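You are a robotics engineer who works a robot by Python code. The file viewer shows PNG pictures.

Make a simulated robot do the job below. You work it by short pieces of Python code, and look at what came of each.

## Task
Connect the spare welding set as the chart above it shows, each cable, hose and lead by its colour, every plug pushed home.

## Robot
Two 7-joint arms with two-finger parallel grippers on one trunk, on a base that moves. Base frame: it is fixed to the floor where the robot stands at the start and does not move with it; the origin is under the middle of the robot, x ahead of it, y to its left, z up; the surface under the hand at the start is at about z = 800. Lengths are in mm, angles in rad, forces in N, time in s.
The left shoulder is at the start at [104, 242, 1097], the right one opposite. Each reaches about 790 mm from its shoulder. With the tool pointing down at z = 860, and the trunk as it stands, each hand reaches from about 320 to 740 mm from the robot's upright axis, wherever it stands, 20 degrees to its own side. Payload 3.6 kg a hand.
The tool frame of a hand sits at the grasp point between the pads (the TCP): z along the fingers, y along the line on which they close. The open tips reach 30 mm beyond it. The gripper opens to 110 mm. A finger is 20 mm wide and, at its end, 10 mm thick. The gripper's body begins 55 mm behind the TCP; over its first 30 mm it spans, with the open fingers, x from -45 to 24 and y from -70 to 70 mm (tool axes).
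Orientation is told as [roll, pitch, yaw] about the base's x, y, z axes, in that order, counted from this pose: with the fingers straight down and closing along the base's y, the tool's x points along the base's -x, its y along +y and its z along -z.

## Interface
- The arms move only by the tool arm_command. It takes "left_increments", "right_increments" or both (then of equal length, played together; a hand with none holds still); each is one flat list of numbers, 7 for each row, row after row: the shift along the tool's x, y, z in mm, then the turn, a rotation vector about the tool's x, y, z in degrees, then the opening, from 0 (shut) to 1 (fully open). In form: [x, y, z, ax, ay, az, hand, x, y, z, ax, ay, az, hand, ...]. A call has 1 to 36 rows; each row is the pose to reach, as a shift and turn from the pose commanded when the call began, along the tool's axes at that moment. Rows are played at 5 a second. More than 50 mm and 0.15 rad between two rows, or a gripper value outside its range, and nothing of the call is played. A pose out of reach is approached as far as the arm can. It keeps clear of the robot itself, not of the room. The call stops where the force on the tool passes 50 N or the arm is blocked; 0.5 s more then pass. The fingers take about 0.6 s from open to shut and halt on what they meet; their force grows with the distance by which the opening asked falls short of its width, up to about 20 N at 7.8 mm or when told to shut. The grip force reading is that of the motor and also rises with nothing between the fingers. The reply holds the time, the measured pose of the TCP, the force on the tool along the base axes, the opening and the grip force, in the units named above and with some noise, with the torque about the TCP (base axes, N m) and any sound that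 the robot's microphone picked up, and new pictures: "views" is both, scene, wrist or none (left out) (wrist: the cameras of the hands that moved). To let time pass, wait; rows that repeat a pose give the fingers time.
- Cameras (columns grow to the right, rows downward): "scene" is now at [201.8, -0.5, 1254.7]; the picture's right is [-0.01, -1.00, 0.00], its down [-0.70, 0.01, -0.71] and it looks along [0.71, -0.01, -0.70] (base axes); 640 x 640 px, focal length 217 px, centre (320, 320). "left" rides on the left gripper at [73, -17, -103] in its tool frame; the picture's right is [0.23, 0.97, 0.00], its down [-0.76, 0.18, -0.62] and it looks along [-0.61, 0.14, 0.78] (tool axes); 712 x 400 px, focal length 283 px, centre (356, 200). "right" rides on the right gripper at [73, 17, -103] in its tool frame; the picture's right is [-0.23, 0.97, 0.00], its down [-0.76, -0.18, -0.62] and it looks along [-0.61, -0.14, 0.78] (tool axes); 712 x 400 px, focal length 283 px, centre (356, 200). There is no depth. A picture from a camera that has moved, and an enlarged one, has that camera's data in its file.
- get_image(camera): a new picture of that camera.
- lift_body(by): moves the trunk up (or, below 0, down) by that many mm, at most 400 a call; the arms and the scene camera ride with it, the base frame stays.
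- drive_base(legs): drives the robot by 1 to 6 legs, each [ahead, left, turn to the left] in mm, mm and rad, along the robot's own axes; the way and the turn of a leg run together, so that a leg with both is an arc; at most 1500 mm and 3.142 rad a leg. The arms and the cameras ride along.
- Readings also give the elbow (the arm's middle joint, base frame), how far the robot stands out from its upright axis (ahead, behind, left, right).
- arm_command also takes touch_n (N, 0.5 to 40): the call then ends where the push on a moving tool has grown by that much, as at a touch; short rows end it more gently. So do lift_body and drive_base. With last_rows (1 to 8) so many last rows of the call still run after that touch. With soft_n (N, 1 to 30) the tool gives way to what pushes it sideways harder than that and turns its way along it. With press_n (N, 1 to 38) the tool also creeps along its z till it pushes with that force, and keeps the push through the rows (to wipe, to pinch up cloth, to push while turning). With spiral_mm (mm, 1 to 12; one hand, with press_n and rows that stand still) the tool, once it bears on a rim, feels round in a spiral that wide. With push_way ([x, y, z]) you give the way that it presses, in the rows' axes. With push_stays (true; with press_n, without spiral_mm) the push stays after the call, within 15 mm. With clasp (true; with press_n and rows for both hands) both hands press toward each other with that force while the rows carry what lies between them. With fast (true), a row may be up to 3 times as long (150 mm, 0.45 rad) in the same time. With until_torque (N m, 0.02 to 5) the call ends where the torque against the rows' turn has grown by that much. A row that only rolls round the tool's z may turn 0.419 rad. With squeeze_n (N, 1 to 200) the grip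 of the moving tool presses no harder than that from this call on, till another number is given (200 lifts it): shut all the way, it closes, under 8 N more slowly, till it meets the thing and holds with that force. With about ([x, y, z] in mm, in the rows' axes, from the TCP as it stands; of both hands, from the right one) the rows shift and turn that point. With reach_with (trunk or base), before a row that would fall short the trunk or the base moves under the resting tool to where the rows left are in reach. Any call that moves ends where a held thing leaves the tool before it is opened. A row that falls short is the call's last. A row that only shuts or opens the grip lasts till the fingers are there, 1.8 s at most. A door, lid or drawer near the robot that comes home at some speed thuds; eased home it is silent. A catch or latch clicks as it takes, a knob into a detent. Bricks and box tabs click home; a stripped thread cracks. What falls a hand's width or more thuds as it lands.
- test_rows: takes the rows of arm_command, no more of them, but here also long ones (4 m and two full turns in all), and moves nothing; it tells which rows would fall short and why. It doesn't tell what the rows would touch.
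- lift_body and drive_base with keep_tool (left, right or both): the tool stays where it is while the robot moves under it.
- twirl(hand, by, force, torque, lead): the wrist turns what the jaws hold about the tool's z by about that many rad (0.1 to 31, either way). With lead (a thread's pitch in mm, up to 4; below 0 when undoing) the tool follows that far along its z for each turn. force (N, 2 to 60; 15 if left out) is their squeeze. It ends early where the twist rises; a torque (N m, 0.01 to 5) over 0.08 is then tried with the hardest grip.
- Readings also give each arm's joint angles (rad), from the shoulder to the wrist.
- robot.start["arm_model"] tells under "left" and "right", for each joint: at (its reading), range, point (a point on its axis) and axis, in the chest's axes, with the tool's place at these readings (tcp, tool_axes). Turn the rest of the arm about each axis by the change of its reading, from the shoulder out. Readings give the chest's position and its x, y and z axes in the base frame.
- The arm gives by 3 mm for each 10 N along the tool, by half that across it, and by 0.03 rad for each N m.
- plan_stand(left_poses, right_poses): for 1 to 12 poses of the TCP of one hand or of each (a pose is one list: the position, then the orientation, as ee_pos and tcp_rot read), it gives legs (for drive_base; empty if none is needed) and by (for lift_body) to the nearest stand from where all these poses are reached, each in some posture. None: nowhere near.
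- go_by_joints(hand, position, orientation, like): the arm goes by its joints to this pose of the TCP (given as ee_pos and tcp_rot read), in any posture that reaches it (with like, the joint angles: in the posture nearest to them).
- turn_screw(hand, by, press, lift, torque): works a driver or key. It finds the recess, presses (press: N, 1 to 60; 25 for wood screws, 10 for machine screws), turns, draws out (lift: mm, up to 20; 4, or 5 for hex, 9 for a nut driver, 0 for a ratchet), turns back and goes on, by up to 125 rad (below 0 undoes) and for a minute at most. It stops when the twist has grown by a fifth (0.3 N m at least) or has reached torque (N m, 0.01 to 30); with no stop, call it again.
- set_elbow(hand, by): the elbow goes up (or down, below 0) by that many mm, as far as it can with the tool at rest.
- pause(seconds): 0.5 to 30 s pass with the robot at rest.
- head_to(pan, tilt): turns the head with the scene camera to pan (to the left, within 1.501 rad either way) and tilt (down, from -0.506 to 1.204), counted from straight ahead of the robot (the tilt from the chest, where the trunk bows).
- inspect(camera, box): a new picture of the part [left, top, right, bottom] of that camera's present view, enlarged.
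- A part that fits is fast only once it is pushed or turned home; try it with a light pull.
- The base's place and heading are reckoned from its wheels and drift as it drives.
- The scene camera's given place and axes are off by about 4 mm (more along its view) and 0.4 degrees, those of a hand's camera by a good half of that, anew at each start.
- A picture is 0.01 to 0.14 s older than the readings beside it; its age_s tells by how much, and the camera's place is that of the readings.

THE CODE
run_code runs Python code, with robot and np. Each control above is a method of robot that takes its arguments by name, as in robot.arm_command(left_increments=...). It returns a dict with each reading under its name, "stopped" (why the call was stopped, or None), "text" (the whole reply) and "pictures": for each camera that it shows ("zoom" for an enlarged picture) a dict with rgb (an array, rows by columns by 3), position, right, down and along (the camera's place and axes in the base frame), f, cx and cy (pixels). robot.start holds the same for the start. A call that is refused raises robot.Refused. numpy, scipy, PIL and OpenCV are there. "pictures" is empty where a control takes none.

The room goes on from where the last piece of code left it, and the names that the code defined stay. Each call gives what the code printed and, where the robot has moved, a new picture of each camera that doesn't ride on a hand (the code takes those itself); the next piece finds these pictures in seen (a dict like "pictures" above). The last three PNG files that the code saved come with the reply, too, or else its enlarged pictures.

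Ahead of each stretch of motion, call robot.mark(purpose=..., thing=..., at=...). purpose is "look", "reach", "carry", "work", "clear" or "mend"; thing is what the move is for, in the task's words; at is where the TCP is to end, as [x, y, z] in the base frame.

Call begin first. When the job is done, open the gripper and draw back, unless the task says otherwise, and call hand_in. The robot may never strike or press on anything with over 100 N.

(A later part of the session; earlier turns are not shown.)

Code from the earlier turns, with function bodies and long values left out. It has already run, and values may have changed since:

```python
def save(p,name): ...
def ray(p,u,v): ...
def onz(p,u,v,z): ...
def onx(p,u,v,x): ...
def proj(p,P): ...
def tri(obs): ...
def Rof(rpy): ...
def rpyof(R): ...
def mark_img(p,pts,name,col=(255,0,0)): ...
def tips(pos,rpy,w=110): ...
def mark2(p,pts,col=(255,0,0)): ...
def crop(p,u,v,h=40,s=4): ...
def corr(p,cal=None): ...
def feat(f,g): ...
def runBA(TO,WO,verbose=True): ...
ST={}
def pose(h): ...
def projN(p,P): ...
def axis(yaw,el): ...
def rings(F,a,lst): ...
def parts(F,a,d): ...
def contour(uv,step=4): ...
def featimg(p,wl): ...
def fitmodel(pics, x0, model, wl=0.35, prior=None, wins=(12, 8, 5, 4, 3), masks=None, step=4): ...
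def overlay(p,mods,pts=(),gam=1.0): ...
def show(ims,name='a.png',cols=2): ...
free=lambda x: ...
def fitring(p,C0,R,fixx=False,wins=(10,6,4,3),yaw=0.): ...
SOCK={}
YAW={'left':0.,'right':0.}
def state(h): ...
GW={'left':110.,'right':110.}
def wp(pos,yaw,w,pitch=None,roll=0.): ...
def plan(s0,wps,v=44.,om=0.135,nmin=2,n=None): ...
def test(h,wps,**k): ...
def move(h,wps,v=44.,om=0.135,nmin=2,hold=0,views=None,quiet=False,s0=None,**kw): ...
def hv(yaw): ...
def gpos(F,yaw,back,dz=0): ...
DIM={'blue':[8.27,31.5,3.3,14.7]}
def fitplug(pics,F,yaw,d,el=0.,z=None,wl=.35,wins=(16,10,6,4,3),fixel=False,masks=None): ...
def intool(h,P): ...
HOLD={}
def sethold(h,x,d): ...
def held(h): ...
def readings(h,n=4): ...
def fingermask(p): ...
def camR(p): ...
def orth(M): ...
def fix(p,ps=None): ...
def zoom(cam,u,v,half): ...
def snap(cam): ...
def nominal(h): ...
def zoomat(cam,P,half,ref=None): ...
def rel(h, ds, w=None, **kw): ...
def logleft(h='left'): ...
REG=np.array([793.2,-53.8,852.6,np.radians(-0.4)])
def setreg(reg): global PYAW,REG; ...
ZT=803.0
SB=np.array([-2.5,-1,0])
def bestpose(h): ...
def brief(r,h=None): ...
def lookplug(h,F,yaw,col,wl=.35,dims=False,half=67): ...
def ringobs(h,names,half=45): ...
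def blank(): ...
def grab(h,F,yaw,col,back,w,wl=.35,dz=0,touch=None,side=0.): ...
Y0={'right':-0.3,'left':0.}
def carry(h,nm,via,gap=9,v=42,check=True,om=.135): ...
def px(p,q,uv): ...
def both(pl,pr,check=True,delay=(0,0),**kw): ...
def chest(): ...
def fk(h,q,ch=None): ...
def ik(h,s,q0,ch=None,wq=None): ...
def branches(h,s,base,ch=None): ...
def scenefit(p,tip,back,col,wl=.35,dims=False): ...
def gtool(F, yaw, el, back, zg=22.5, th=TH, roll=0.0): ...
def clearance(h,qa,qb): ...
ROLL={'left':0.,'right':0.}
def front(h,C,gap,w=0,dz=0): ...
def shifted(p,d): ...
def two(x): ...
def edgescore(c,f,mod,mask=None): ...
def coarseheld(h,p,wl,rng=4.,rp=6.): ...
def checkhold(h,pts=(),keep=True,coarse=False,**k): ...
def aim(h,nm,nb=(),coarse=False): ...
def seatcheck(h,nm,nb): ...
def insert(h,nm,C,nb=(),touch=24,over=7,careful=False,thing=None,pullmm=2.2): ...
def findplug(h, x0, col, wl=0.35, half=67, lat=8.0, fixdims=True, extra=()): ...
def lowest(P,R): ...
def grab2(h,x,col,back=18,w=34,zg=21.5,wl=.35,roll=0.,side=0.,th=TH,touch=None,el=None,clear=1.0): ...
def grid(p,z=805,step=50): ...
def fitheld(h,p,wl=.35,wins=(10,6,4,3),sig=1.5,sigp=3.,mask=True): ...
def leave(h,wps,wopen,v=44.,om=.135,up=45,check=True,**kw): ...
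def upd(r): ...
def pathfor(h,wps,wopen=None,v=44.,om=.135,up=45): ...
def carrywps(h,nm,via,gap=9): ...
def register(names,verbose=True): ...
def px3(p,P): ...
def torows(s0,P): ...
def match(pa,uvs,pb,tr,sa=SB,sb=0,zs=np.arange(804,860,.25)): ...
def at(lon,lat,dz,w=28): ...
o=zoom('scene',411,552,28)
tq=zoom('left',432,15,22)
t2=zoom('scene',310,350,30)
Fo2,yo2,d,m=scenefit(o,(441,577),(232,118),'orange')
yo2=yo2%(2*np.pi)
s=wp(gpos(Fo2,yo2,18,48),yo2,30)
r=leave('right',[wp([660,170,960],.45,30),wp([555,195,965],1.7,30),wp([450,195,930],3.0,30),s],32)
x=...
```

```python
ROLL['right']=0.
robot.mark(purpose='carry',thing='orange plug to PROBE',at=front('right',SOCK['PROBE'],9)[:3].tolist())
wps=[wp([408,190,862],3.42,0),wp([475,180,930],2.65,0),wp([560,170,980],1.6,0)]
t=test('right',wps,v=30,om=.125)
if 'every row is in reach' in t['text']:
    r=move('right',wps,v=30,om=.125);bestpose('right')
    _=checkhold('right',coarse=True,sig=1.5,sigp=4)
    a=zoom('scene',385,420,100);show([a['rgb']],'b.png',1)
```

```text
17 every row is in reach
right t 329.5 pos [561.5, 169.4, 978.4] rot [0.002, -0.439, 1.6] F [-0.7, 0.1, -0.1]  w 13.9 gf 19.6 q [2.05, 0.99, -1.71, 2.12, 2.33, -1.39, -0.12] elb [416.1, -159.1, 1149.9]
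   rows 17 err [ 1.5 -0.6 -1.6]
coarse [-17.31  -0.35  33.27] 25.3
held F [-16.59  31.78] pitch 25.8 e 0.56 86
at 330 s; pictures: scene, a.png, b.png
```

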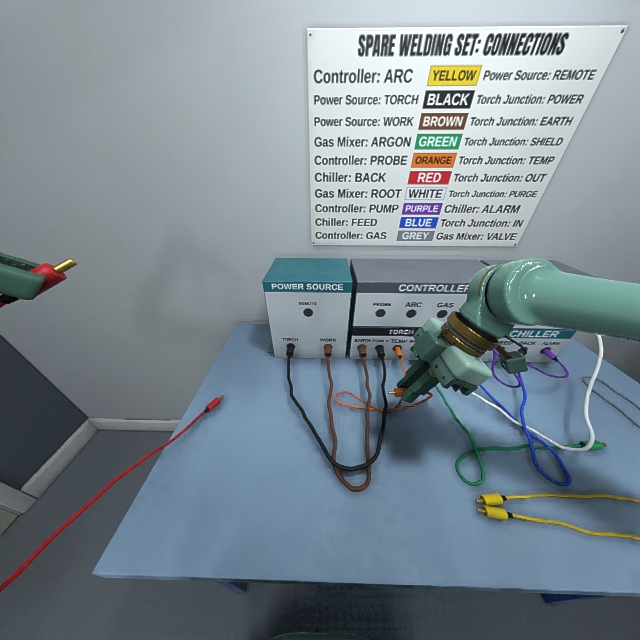

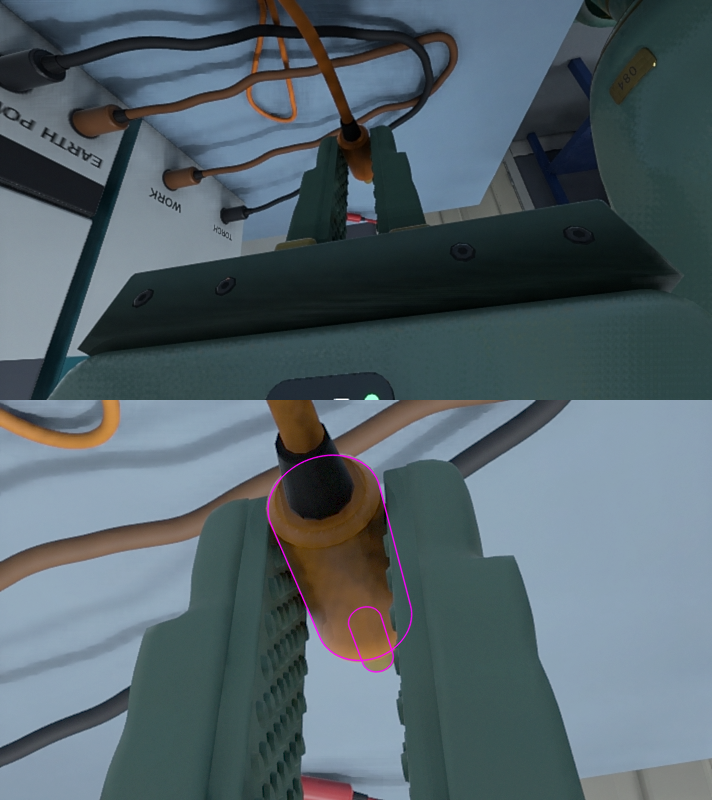

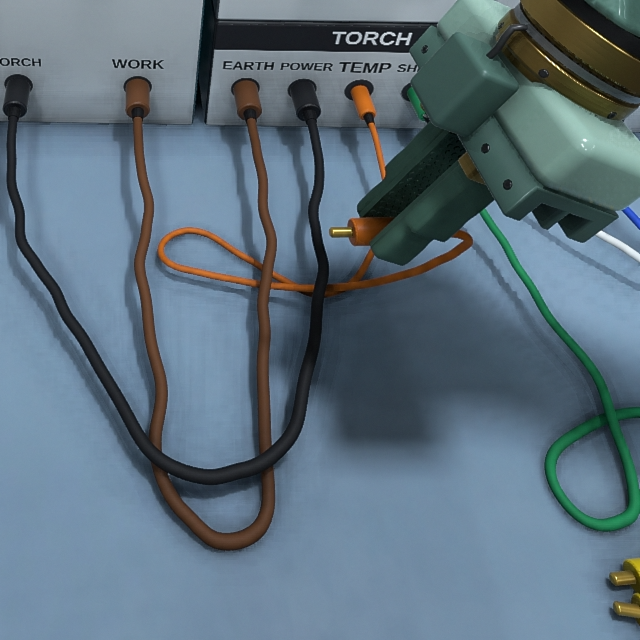

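```python
r=carry('right','PROBE',[wp([650,168,1005],.6,0)],v=34,om=.125)
if r and not r['stopped']: C,ok=aim('right','PROBE',['ARC','GAS'])
```

```text
right t 333.2 pos [745.2, 176.1, 995.4] rot [0.001, -0.448, 0.0] F [-0.2, -0.1, 0.3]  w 13.9 gf 20.2 q [2.26, 0.52, -2.02, 1.63, 1.93, -1.34, 1.5] elb [486.1, -46.6, 1217.7]
   rows 16 err [-0.34 -0.36  0.43]
held F [-16.53  31.65] pitch 25.7 e 0.55 91
ARC [795.63  95.37 973.56] d [-0.51 -0.8  -0.04] 0.05 72
GAS [795.37  14.5  973.64] d [-0.69 -1.57  0.04] 0.06 72
PROBE ring [795.91 176.22 973.44] 0.11 26 | from neighbours [795.62 174.87 973.6 ] | map [796.22 176.06 973.6 ] | tip [786.98 175.5  974.45]
  use [795.76 175.55 973.52] tip->hole [ 8.78  0.05 -0.93] OK
at 334 s; pictures: scene, a.png
```

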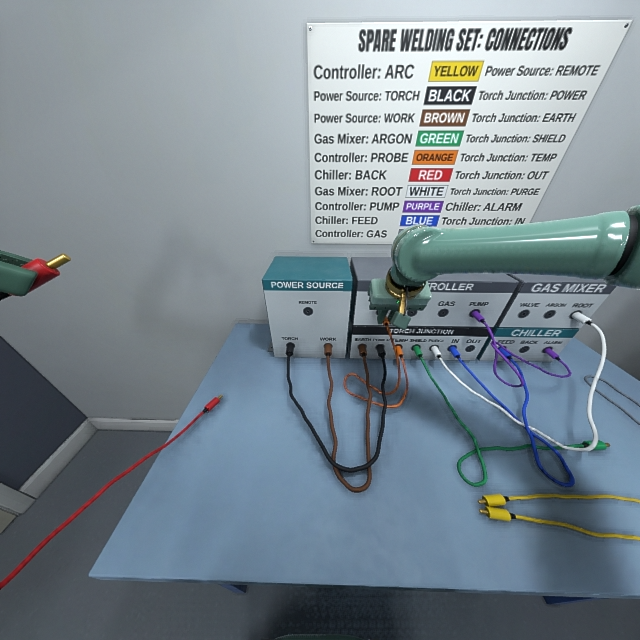

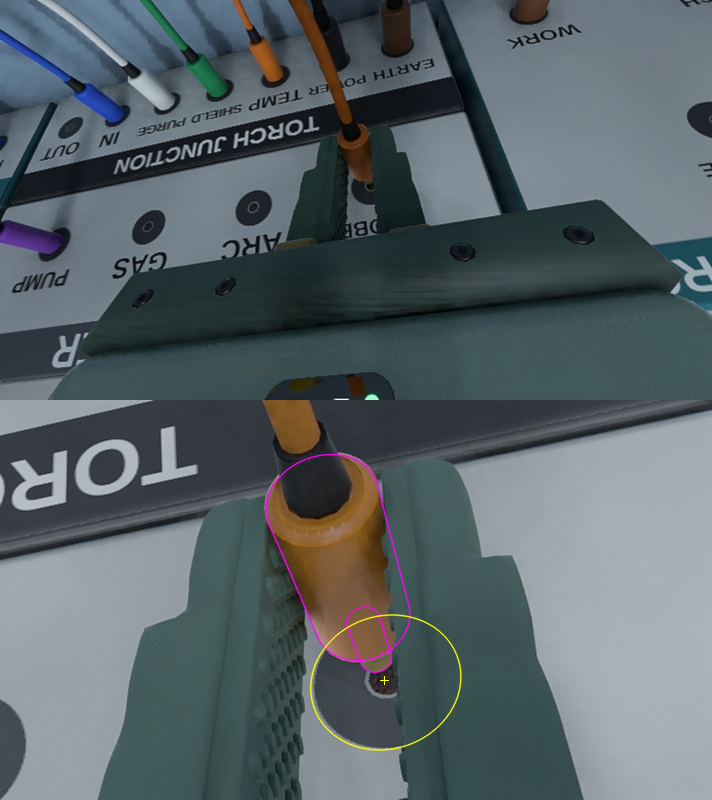

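```python
C[1]=175.9
r=insert('right','PROBE',C,['ARC','GAS'],touch=20,over=6)
ya=zoom('scene',497,505,30);show([ya['rgb']],'b.png',1)
```

```text
right t 336.0 pos [766.8, 176.6, 994.9] rot [-0.002, -0.437, 0.0] F [-10.0, -2.0, -0.3]  w 13.7 gf 20.0 q [2.22, 0.48, -2.0, 1.5, 1.96, -1.35, 1.42] elb [492.2, -33.1, 1207.1]
  STOP: None ['heard: snap']
  gap to panel 1.0
right t 337.0 pos [766.5, 176.6, 994.5] rot [0.0, -0.452, -0.001] F [2.1, -0.5, -1.1] [3.03, 0.24, -1.29] M [-0.02, 0.0, -0.02] w 13.7 | None []
held F [-16.58  31.31] pitch 24.7 e 0.19 83
ARC [795.18  94.7  973.27] d [-0.96 -1.46 -0.33] 0.08 72
GAS [794.77  13.92 973.34] d [-1.3  -2.15 -0.26] 0.08 72
  face - socket [0.12 1.24 0.25]
at 337 s; pictures: scene, a.png, b.png
```

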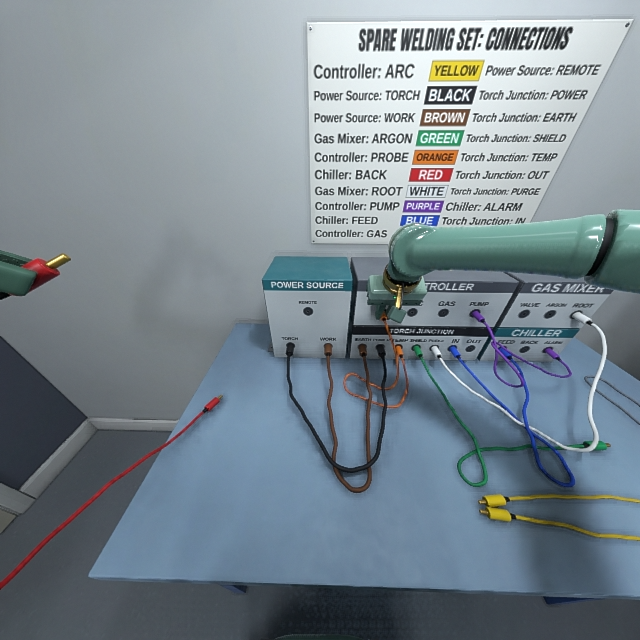

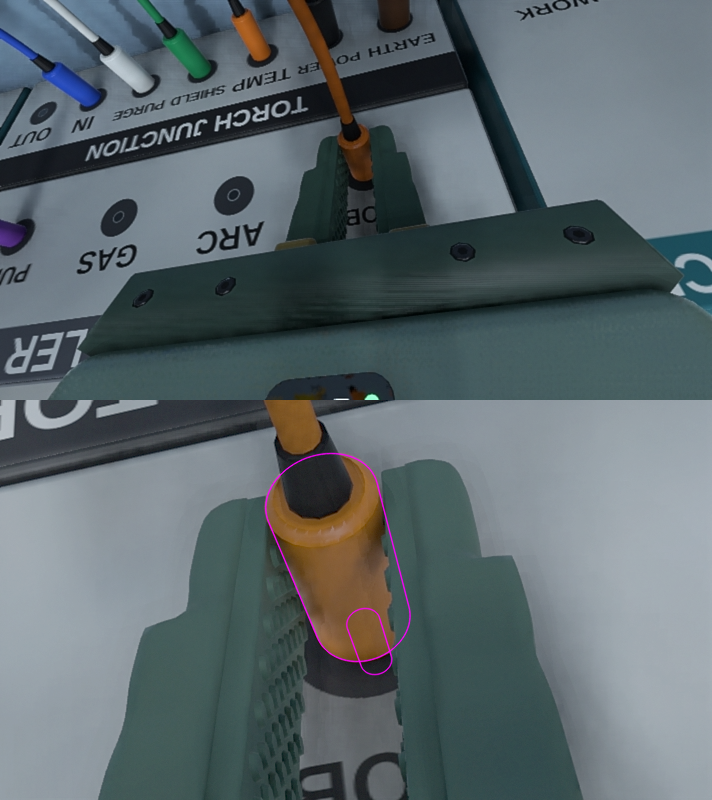

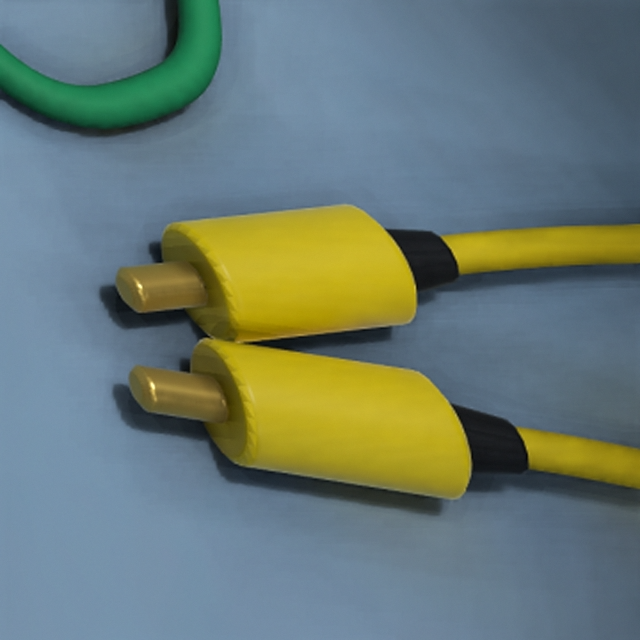

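```python
Fy1,yy1,d,m1=scenefit(ya,(122,288),(380,265),'yellow',wl=.15)
Fy2,yy2,d,m2=scenefit(ya,(135,388),(438,432),'yellow',wl=.15)
show([overlay(ya,[m1,m2])],'a.png',1)
e1=hv(yy1);e2=hv(yy1+np.pi/2)
for L in (0,-10,-20,-31,-42):
    Q=Fy2+hv(yy2)*L-Fy1;print(L,round(Q@e1,1),round(Q@e2,1))
print('green loop',onz(corr(ya),110,110,807)+SB)
```

```text
yellow F [450.64  45.35 810.45] yaw 95.9 e 0.43 164
yellow F [436.08  50.61 810.45] yaw 83.7 e 0.12 182
0 6.7 13.9
-10 -3.1 16.0
-20 -12.8 18.1
-31 -23.6 20.5
-42 -34.3 22.8
green loop [474.99  43.53 807.  ]
at 337 s; pictures: a.png
```

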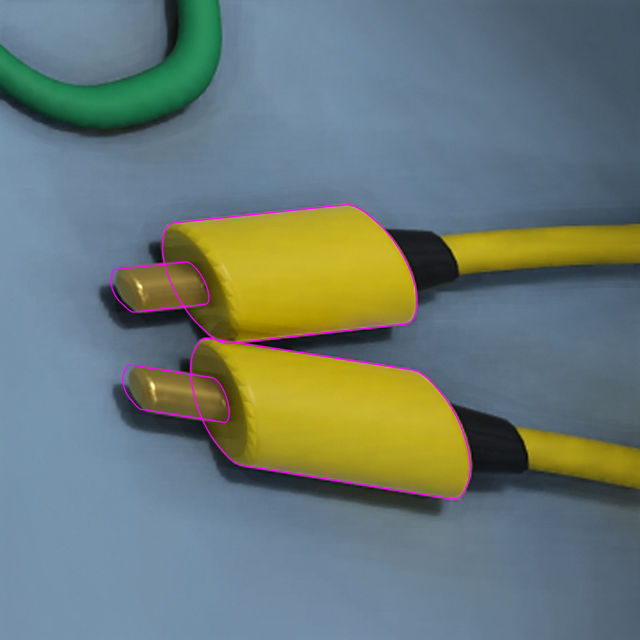

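```python
s=wp(gpos(Fy1,yy1,36,48),yy1,19)
robot.mark(purpose='reach',thing='yellow plug',at=s[:3].tolist())
r=leave('right',[wp([640,110,1030],.45,24),wp([510,30,960],1.35,19),s],27)
if r and not r['stopped']:
    x2,p=findplug('right',np.r_[Fy2,yy2,0],'yellow',wl=.15,lat=4)
    x,p=findplug('right',np.r_[Fy1,yy1,0],'yellow',wl=.15,lat=4)
    show([snap('right')['rgb'],overlay(p,[(v_[:3],axis(*v_[3:5]),DIM['yellow']) for v_ in (x,x2)],gam=.7)],'a.png',1)
```

```text
right t 341.8 pos [452.7, 0.7, 880.8] rot [0.003, -0.434, 1.669] F [0.6, 0.5, -0.3]  w 19.8 gf 0.0 q [2.01, 1.7, -1.95, 2.33, 2.25, -1.48, -0.67] elb [216.8, -229.7, 1089.5]
   rows 17 err [-2.63  0.9   0.8 ]
plug [437.83  49.28 809.08] [83.82 -1.69] 0.07 76
plug [453.02  43.33 809.98] [95.36 -2.16] 0.08 91
at 342 s; pictures: scene, a.png
```

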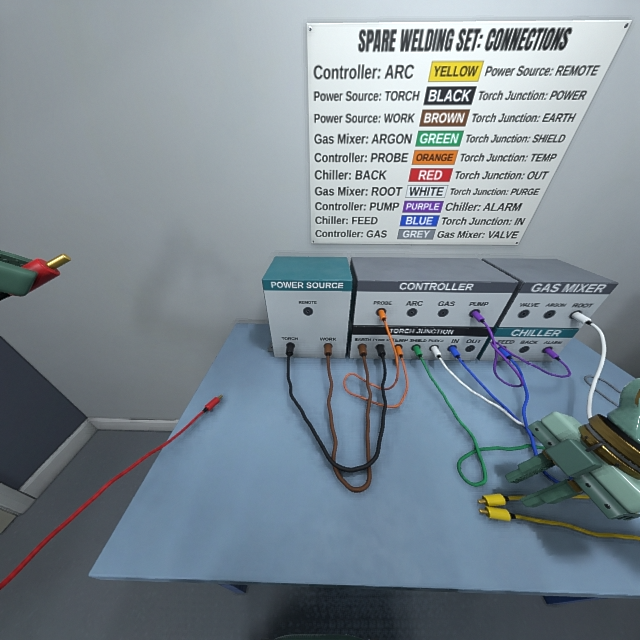

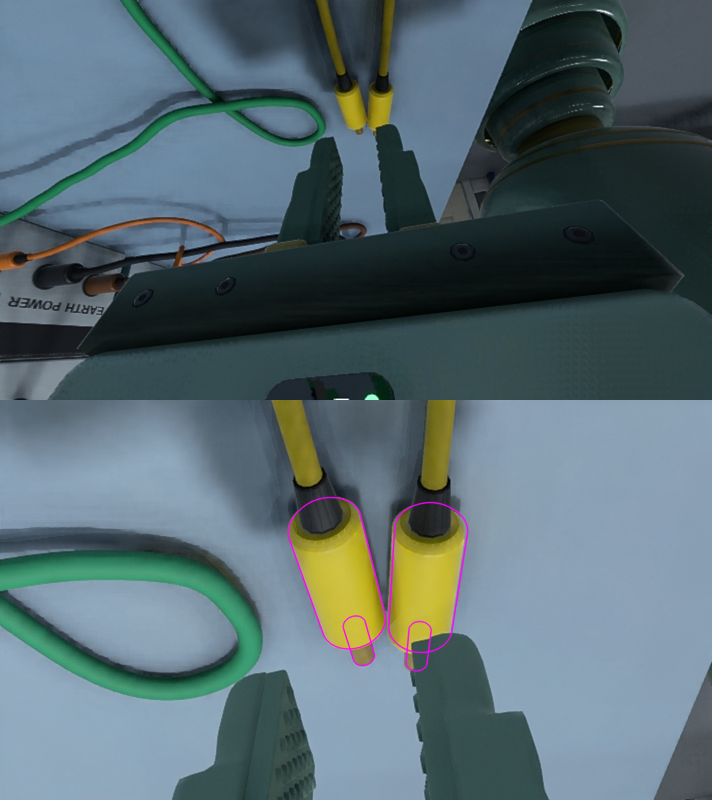

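```python
xk=x.copy();xk[4]=0;xk[2]=ZT+7.45;e1=hv(xk[3]);e2=hv(xk[3]+np.pi/2)
Pk,Rk=gtool(xk[:3],xk[3],0,17.5,21.5);Pk[2]+=max(0,ZT+.5-lowest(Pk,Rk));lk=(Pk-xk[:3])@e1;print(Pk,lk)
def at(lon,lat,dz,w=19): return wp(Pk+e1*(lon-lk)+e2*lat+[0,0,dz],xk[3],w)
s0=state('right')
robot.mark(purpose='reach',thing='yellow plug',at=Pk.tolist())
P=np.vstack([at(-52,-1.5,36),at(-57,-1.5,18),at(-58,-1.5,6),at(-54,-1.2,1.5),at(-46,-.8,1),at(-38,-.5,.8),at(-31,-.5,.5),at(lk,-.5,0)])
r=upd(robot.arm_command(right_increments=torows(s0,P),touch_n=7));brief(r,'right');GW['right']=19;YAW['right']=xk[3]
bestpose('right');h2=zoomat('right',xk[:3]-e1*10,67)
show([snap('right')['rgb'],overlay(h2,[(xk[:3],axis(xk[3],0),DIM['yellow'])],gam=.7)],'a.png',1)
```

```text
[455.51  16.86 832.38] -26.586292627425042
right t 345.6 pos [455.8, 17.0, 833.2] rot [0.003, -0.434, 1.669] F [0.4, 0.0, 0.0]  w 19.8 gf 0.0 q [1.9, 1.6, -2.04, 2.3, 2.05, -1.24, -0.73] elb [243.6, -228.7, 1090.7]
at 346 s; pictures: scene, a.png
```

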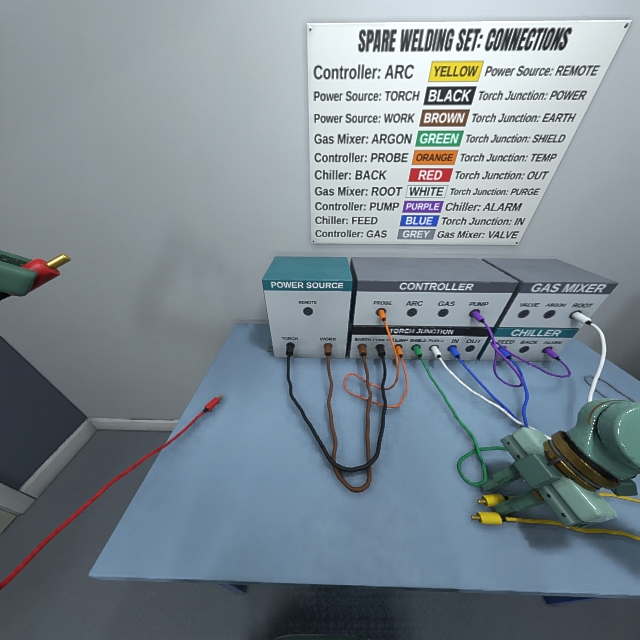

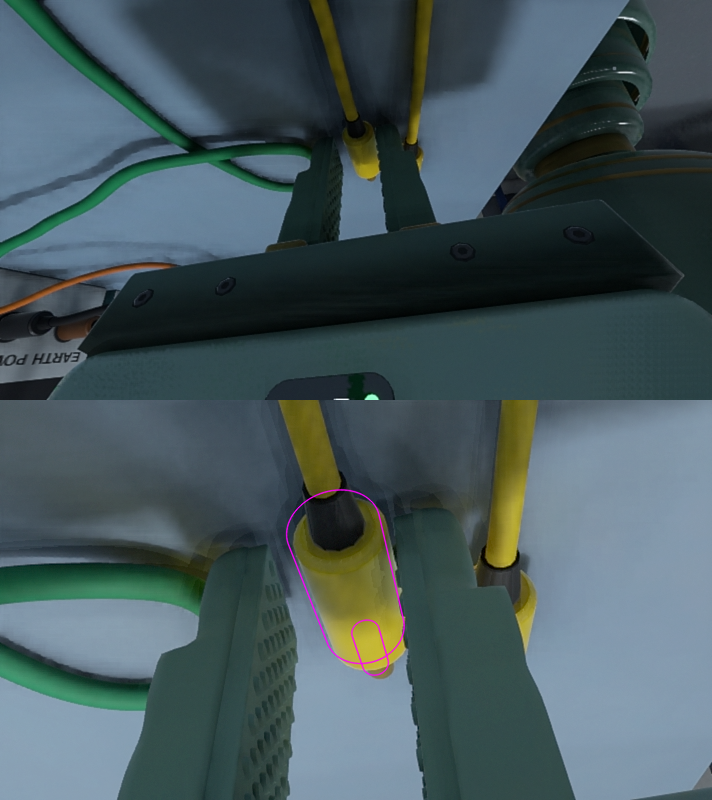

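```python
d_=e1*1.5+e2*.5+[0,0,-1.3]
r=rel('right',[d_,d_],w=[19,0]);bestpose('right')
Pn,Rn=pose('right');Fh=Rn.T@(xk[:3]+e1*2-Pn);Fh[1]=Y0['right']
HOLD['right']=dict(F=Fh,a=Rn.T@axis(xk[3],0),d=DIM['yellow'],wl=.15,col='yellow');print(Fh)
_=checkhold('right',coarse=True,sig=1.5,sigp=4)
```

```text
right t 346.4 pos [455.2, 17.7, 831.0] rot [0.003, -0.434, 1.669] F [-0.1, -0.7, 2.2] None M [-0.02, -0.02, 0.0] w 13.6 | None []
[-16.58  -0.35  30.17]
coarse [-16.58  -0.35  32.17] 24.9
held F [-16.55  31.34] pitch 24.3 e 0.6 92
at 346 s; pictures: scene, a.png
```

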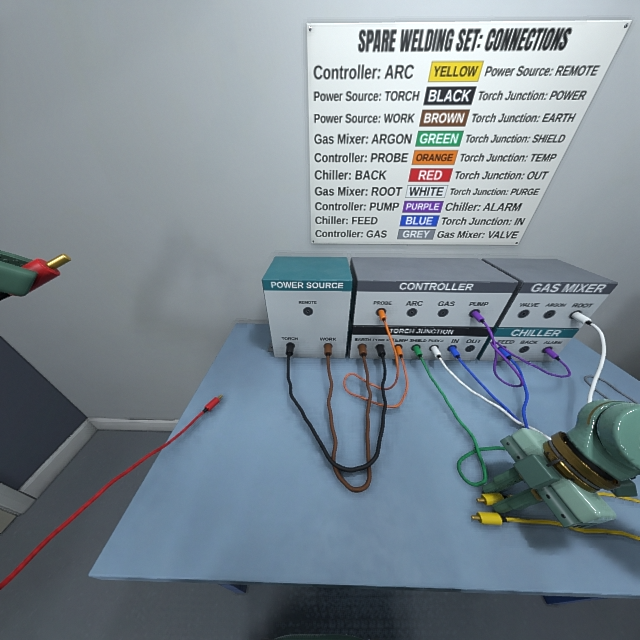

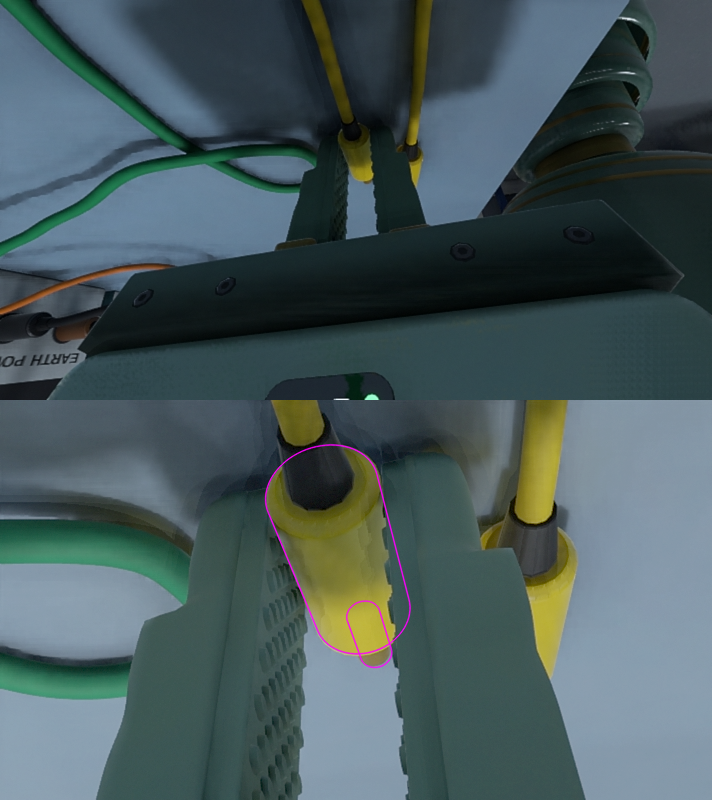

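```python
ROLL['right']=0.
robot.mark(purpose='carry',thing='yellow plug to ARC',at=front('right',SOCK['ARC'],9)[:3].tolist())
r=carry('right','ARC',[wp([460,28,880],1.65,0),wp([505,65,965],1.35,0),wp([620,90,1035],.6,0)],v=34,om=.125)
if r and not r['stopped']: C,ok=aim('right','ARC',['GAS'])
```

```text
right t 351.1 pos [746.4, 97.4, 994.9] rot [0.004, -0.422, 0.002] F [-0.8, -0.5, 0.5]  w 13.6 gf 19.4 q [2.22, 0.73, -1.96, 1.64, 1.93, -1.39, 1.33] elb [457.3, -100.4, 1197.1]
   rows 18 err [ 0.13  0.84 -0.47]
held F [-17.13  31.82] pitch 24.8 e 0.52 89
GAS [795.28  15.77 973.11] d [-0.79 -0.3  -0.49] 0.07 72
ARC ring [795.55  96.69 973.06] 0.12 28 | from neighbours [795.35  95.87 973.11] | map [796.14  96.17 973.6 ] | tip [787.7   97.03 972.74]
  use [795.45  96.28 973.09] tip->hole [ 7.75 -0.75  0.34] OK
at 351 s; pictures: scene, a.png
```

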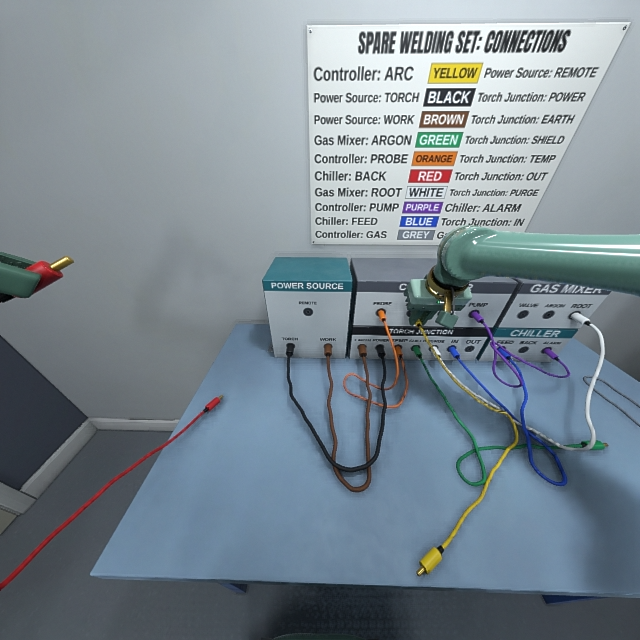

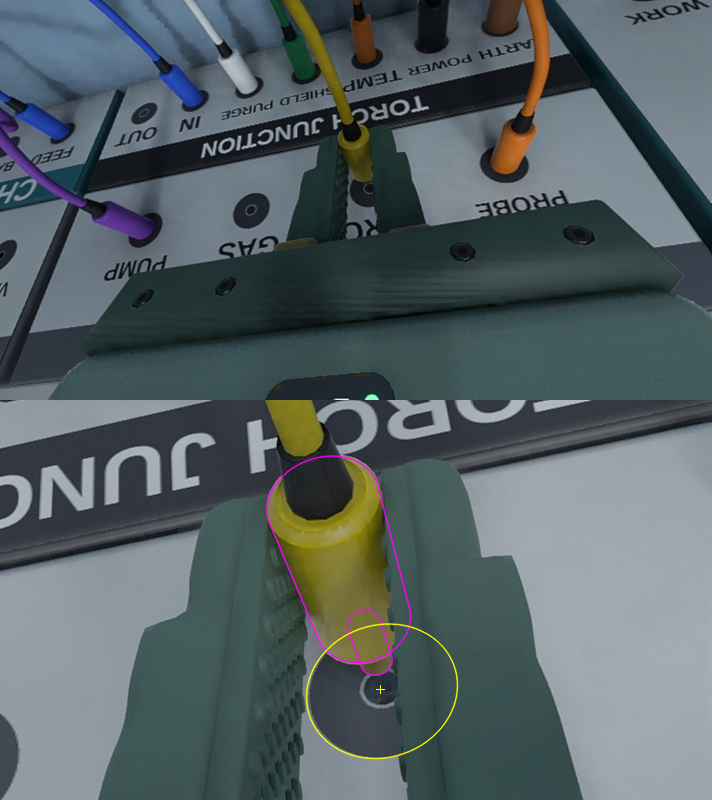

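```python
r=insert('right','ARC',C,['GAS'],touch=20,over=6)
ya=zoom('scene',432,558,30);show([ya['rgb']],'b.png',1)
```

```text
right t 353.3 pos [766.2, 97.0, 994.4] rot [0.007, -0.419, -0.004] F [-14.8, 0.7, -1.2]  w 13.6 gf 20.0 q [2.18, 0.68, -1.95, 1.52, 1.95, -1.39, 1.27] elb [466.9, -89.5, 1193.3]
  STOP: None ['heard: snap']
  gap to panel 0.8
right t 354.4 pos [766.8, 96.9, 994.2] rot [0.007, -0.436, -0.005] F [7.5, 3.6, -1.5] [7.73, 2.62, -1.28] M [0.04, -0.15, 0.13] w 13.6 | None []
held F [-17.29  31.47] pitch 23.7 e 0.39 76
GAS [795.02  15.05 973.22] d [-1.04 -1.02 -0.38] 0.07 72
  face - socket [-0.42  0.73  0.36]
at 354 s; pictures: scene, a.png, b.png
```

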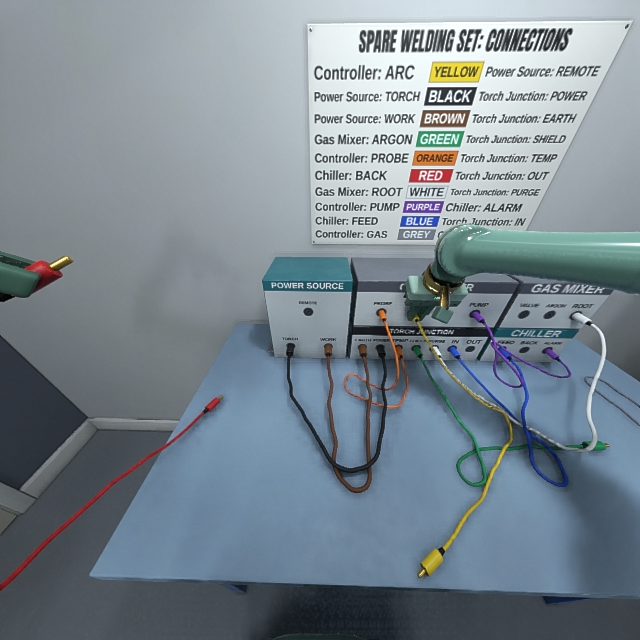

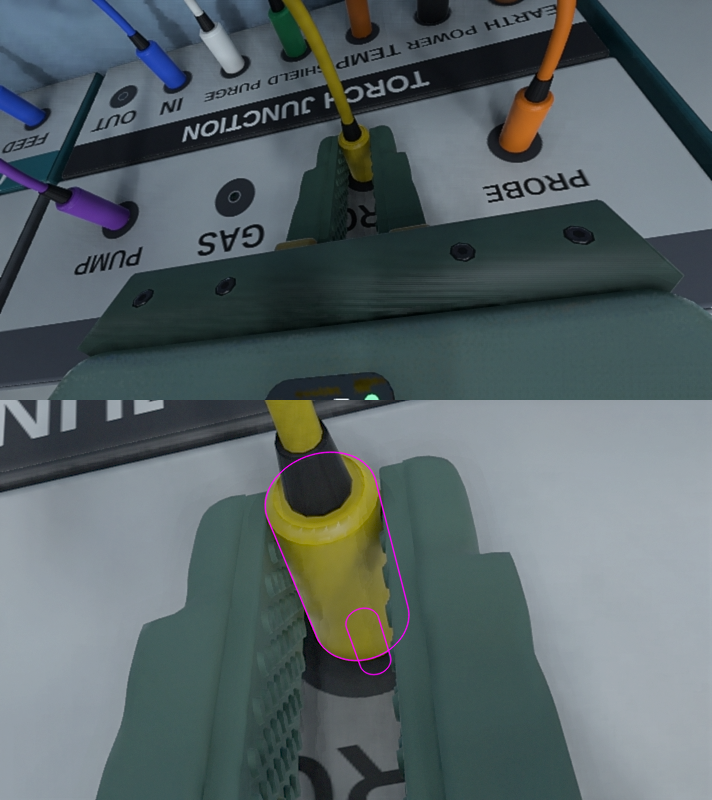

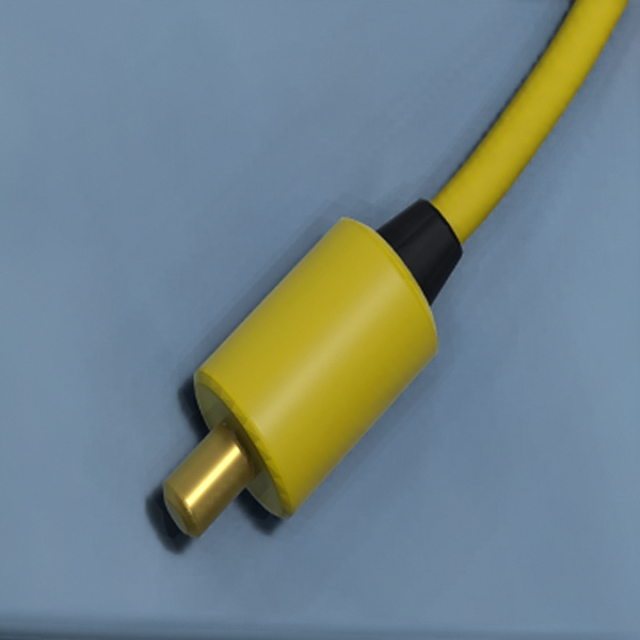

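```python
Fy2,yy2,d,m2=scenefit(ya,(183,522),(385,280),'yellow',wl=.15)
s=wp(gpos(Fy2,yy2,18,60)-[0,150,0],yy2,28);print(s)
robot.mark(purpose='reach',thing='second yellow plug',at=(s[:3]+[0,150,0]).tolist())
r=leave('right',[wp([640,95,1045],.5,28),wp([505,10,990],1.55,28),s],27)
if r and not r['stopped']:
    hd=ST['robot x, y, heading'][2]
    r=upd(robot.drive_base(legs=[[float(150*np.sin(hd)),float(150*np.cos(hd)),0]],keep_tool='left'));brief(r);print(r['robot x, y, heading'],r['stopped'])
    x,p=findplug('right',np.r_[Fy2,yy2,0],'yellow',wl=.15)
```

```text
yellow F [370.44 178.36 810.44] yaw 120.4 e 0.41 196
[384.52   4.38 892.     0.    -0.44   2.1   28.  ]
right t 359.9 pos [383.2, 6.1, 894.0] rot [0.003, -0.432, 2.102] F [-0.6, 0.7, 0.2]  w 27.7 gf 0.1 q [2.08, 1.8, -1.97, 2.48, 2.4, -1.77, -0.87] elb [185.7, -227.7, 1079.5]
   rows 20 err [-1.32  1.72  2.  ]
left t 363.8 pos [465.6, 584.0, 1217.8] rot [0.003, -0.825, -0.851] F [0.6, 0.6, -0.5]  w 15.8 gf 20.2 q [2.49, 0.96, -1.23, 2.33, 2.41, -1.48, 1.17] elb [359.1, 958.5, 1238.8]
right t 363.8 pos [383.2, 156.0, 895.5] rot [0.004, -0.435, 2.099] F [-0.5, -0.2, -0.5]  w 27.7 gf 0.1 q [2.08, 1.8, -1.97, 2.48, 2.41, -1.77, -0.87] elb [186.7, -78.8, 1082.1]
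[117.0, 473.2, 0.012] None
plug [372.56 179.61 810.86] [120.13  -2.34] 0.08 105
at 364 s; pictures: scene, a.png
```

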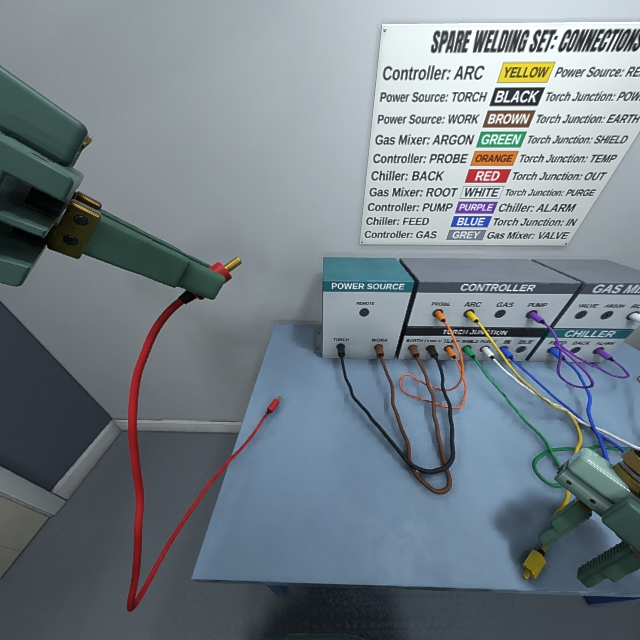

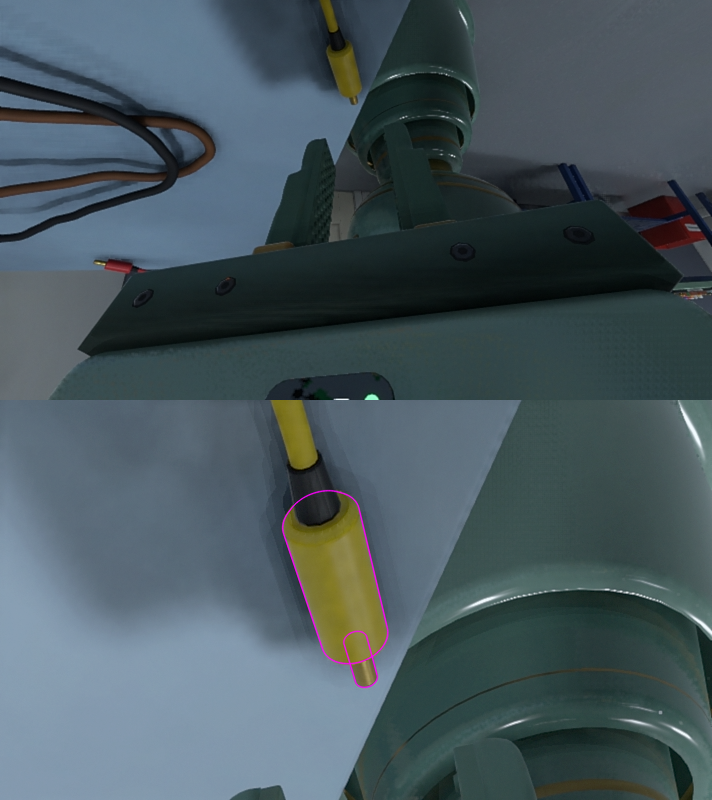

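```python
A_,B_=register(['REMOTE','GAS','OUT','VALVE'])
x[4]=0
robot.mark(purpose='reach',thing='second yellow plug',at=gpos(x[:3],x[3],18).tolist())
_=grab2('right',x,'yellow',w=28,back=17.5,clear=0.,wl=.15)
```

```text
REMOTE [-2.38  3.93  0.22] 0.04 72
GAS [-0.82  3.42  0.22] 0.03 72
OUT [-1.24  4.79  1.1 ] 0.03 72
VALVE [ 0.7   2.17 -0.8 ] 0.03 72
TCP [385.91 156.62 831.88] lifted 1.5
right t 365.8 pos [386.0, 157.0, 831.2] rot [0.002, -0.436, 2.099] F [-0.1, 0.1, 1.2]  w 13.5 gf 19.4 q [1.98, 1.73, -2.15, 2.41, 2.12, -1.5, -1.04] elb [202.4, -77.5, 1085.5]
expected [-15.21  -0.35  30.28]
coarse [-15.21  -0.35  32.28] 25.0
held F [-15.15  31.38] pitch 25.0 e 0.37 91
at 366 s; pictures: scene, a.png
```

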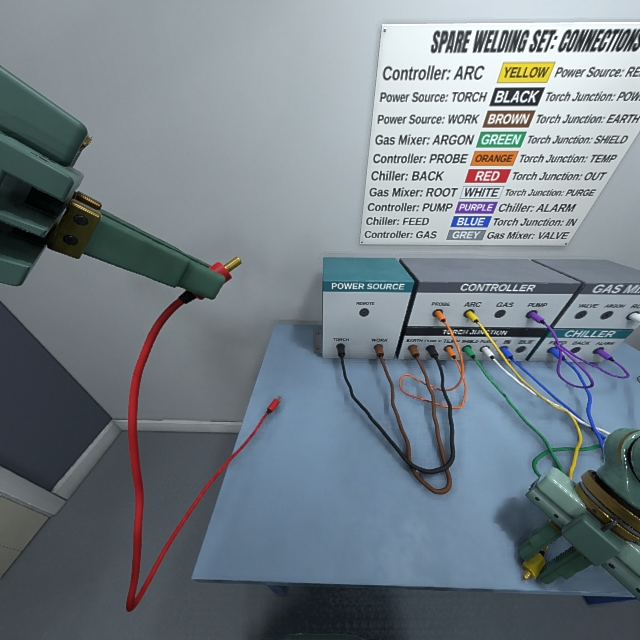

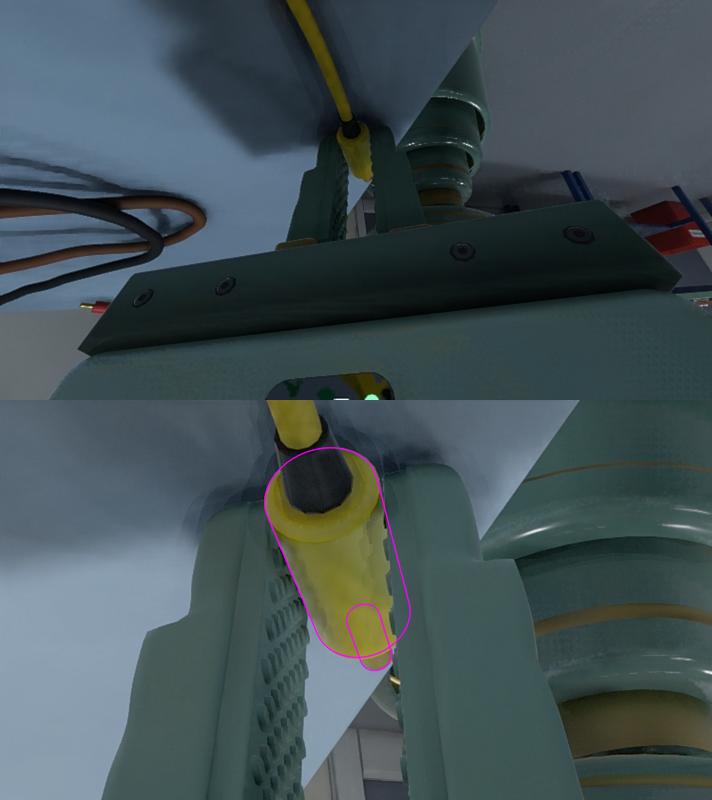

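```python
setreg(REG+[-1,3,0,0]);ROLL['right']=0.
robot.mark(purpose='carry',thing='yellow plug to REMOTE',at=front('right',SOCK['REMOTE'],9)[:3].tolist())
r=carry('right','REMOTE',[wp([410,162,868],2.05,0),wp([505,220,975],1.45,0),wp([625,320,1035],.55,0)],v=36,om=.125)
if r and not r['stopped']: C,ok=aim('right','REMOTE',[])
```

```text
right t 370.5 pos [747.2, 367.5, 993.8] rot [-0.002, -0.441, -0.002] F [0.2, 0.3, -0.7]  w 13.5 gf 20.2 q [2.24, 0.4, -1.99, 1.56, 1.95, -1.37, 1.56] elb [496.0, 135.6, 1218.2]
   rows 21 err [ 0.69 -1.08 -1.84]
held F [-15.57  31.67] pitch 25.0 e 0.49 90
REMOTE ring [793.51 368.67 972.05] 0.07 24 | from neighbours [795.41 368.18 973.6 ] | map [795.41 368.18 973.6 ] | tip [787.16 366.48 972.21]
  use [793.51 368.67 972.05] tip->hole [ 6.36  2.19 -0.16] OK
at 370 s; pictures: scene, a.png
```

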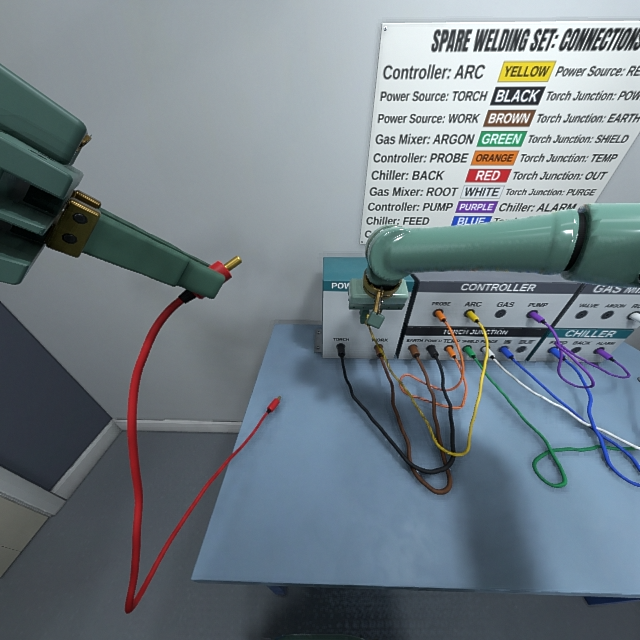

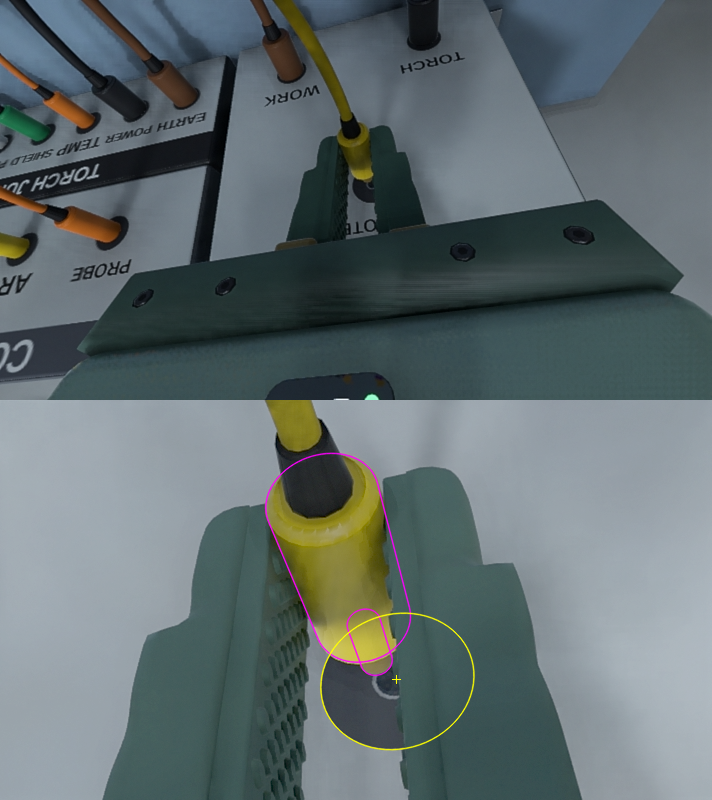

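```python
C[1]=368.4;C[2]=972.4
r=insert('right','REMOTE',C,[],touch=20,over=6.5)
tq=zoomat('right',SOCK['TORCH']-[15,0,0],45);rb=zoom('scene',274,405,18)
show([tq['rgb'],rb['rgb']],'b.png',1)
```

```text
right t 372.8 pos [769.1, 368.5, 995.4] rot [0.005, -0.422, -0.002] F [-7.4, 0.5, -1.4]  w 13.5 gf 19.7 q [2.2, 0.36, -1.98, 1.42, 2.0, -1.36, 1.45] elb [503.8, 152.7, 1209.1]
  STOP: None ['heard: snap']
  gap to panel -2.2
right t 373.8 pos [769.3, 368.4, 995.1] rot [0.007, -0.432, -0.003] F [2.9, 2.6, -3.8] [3.13, 3.01, -3.22] M [0.05, 0.05, 0.1] w 13.5 | None []
held F [-15.2   31.64] pitch 25.1 e 0.32 83
at 374 s; pictures: scene, a.png, b.png
```

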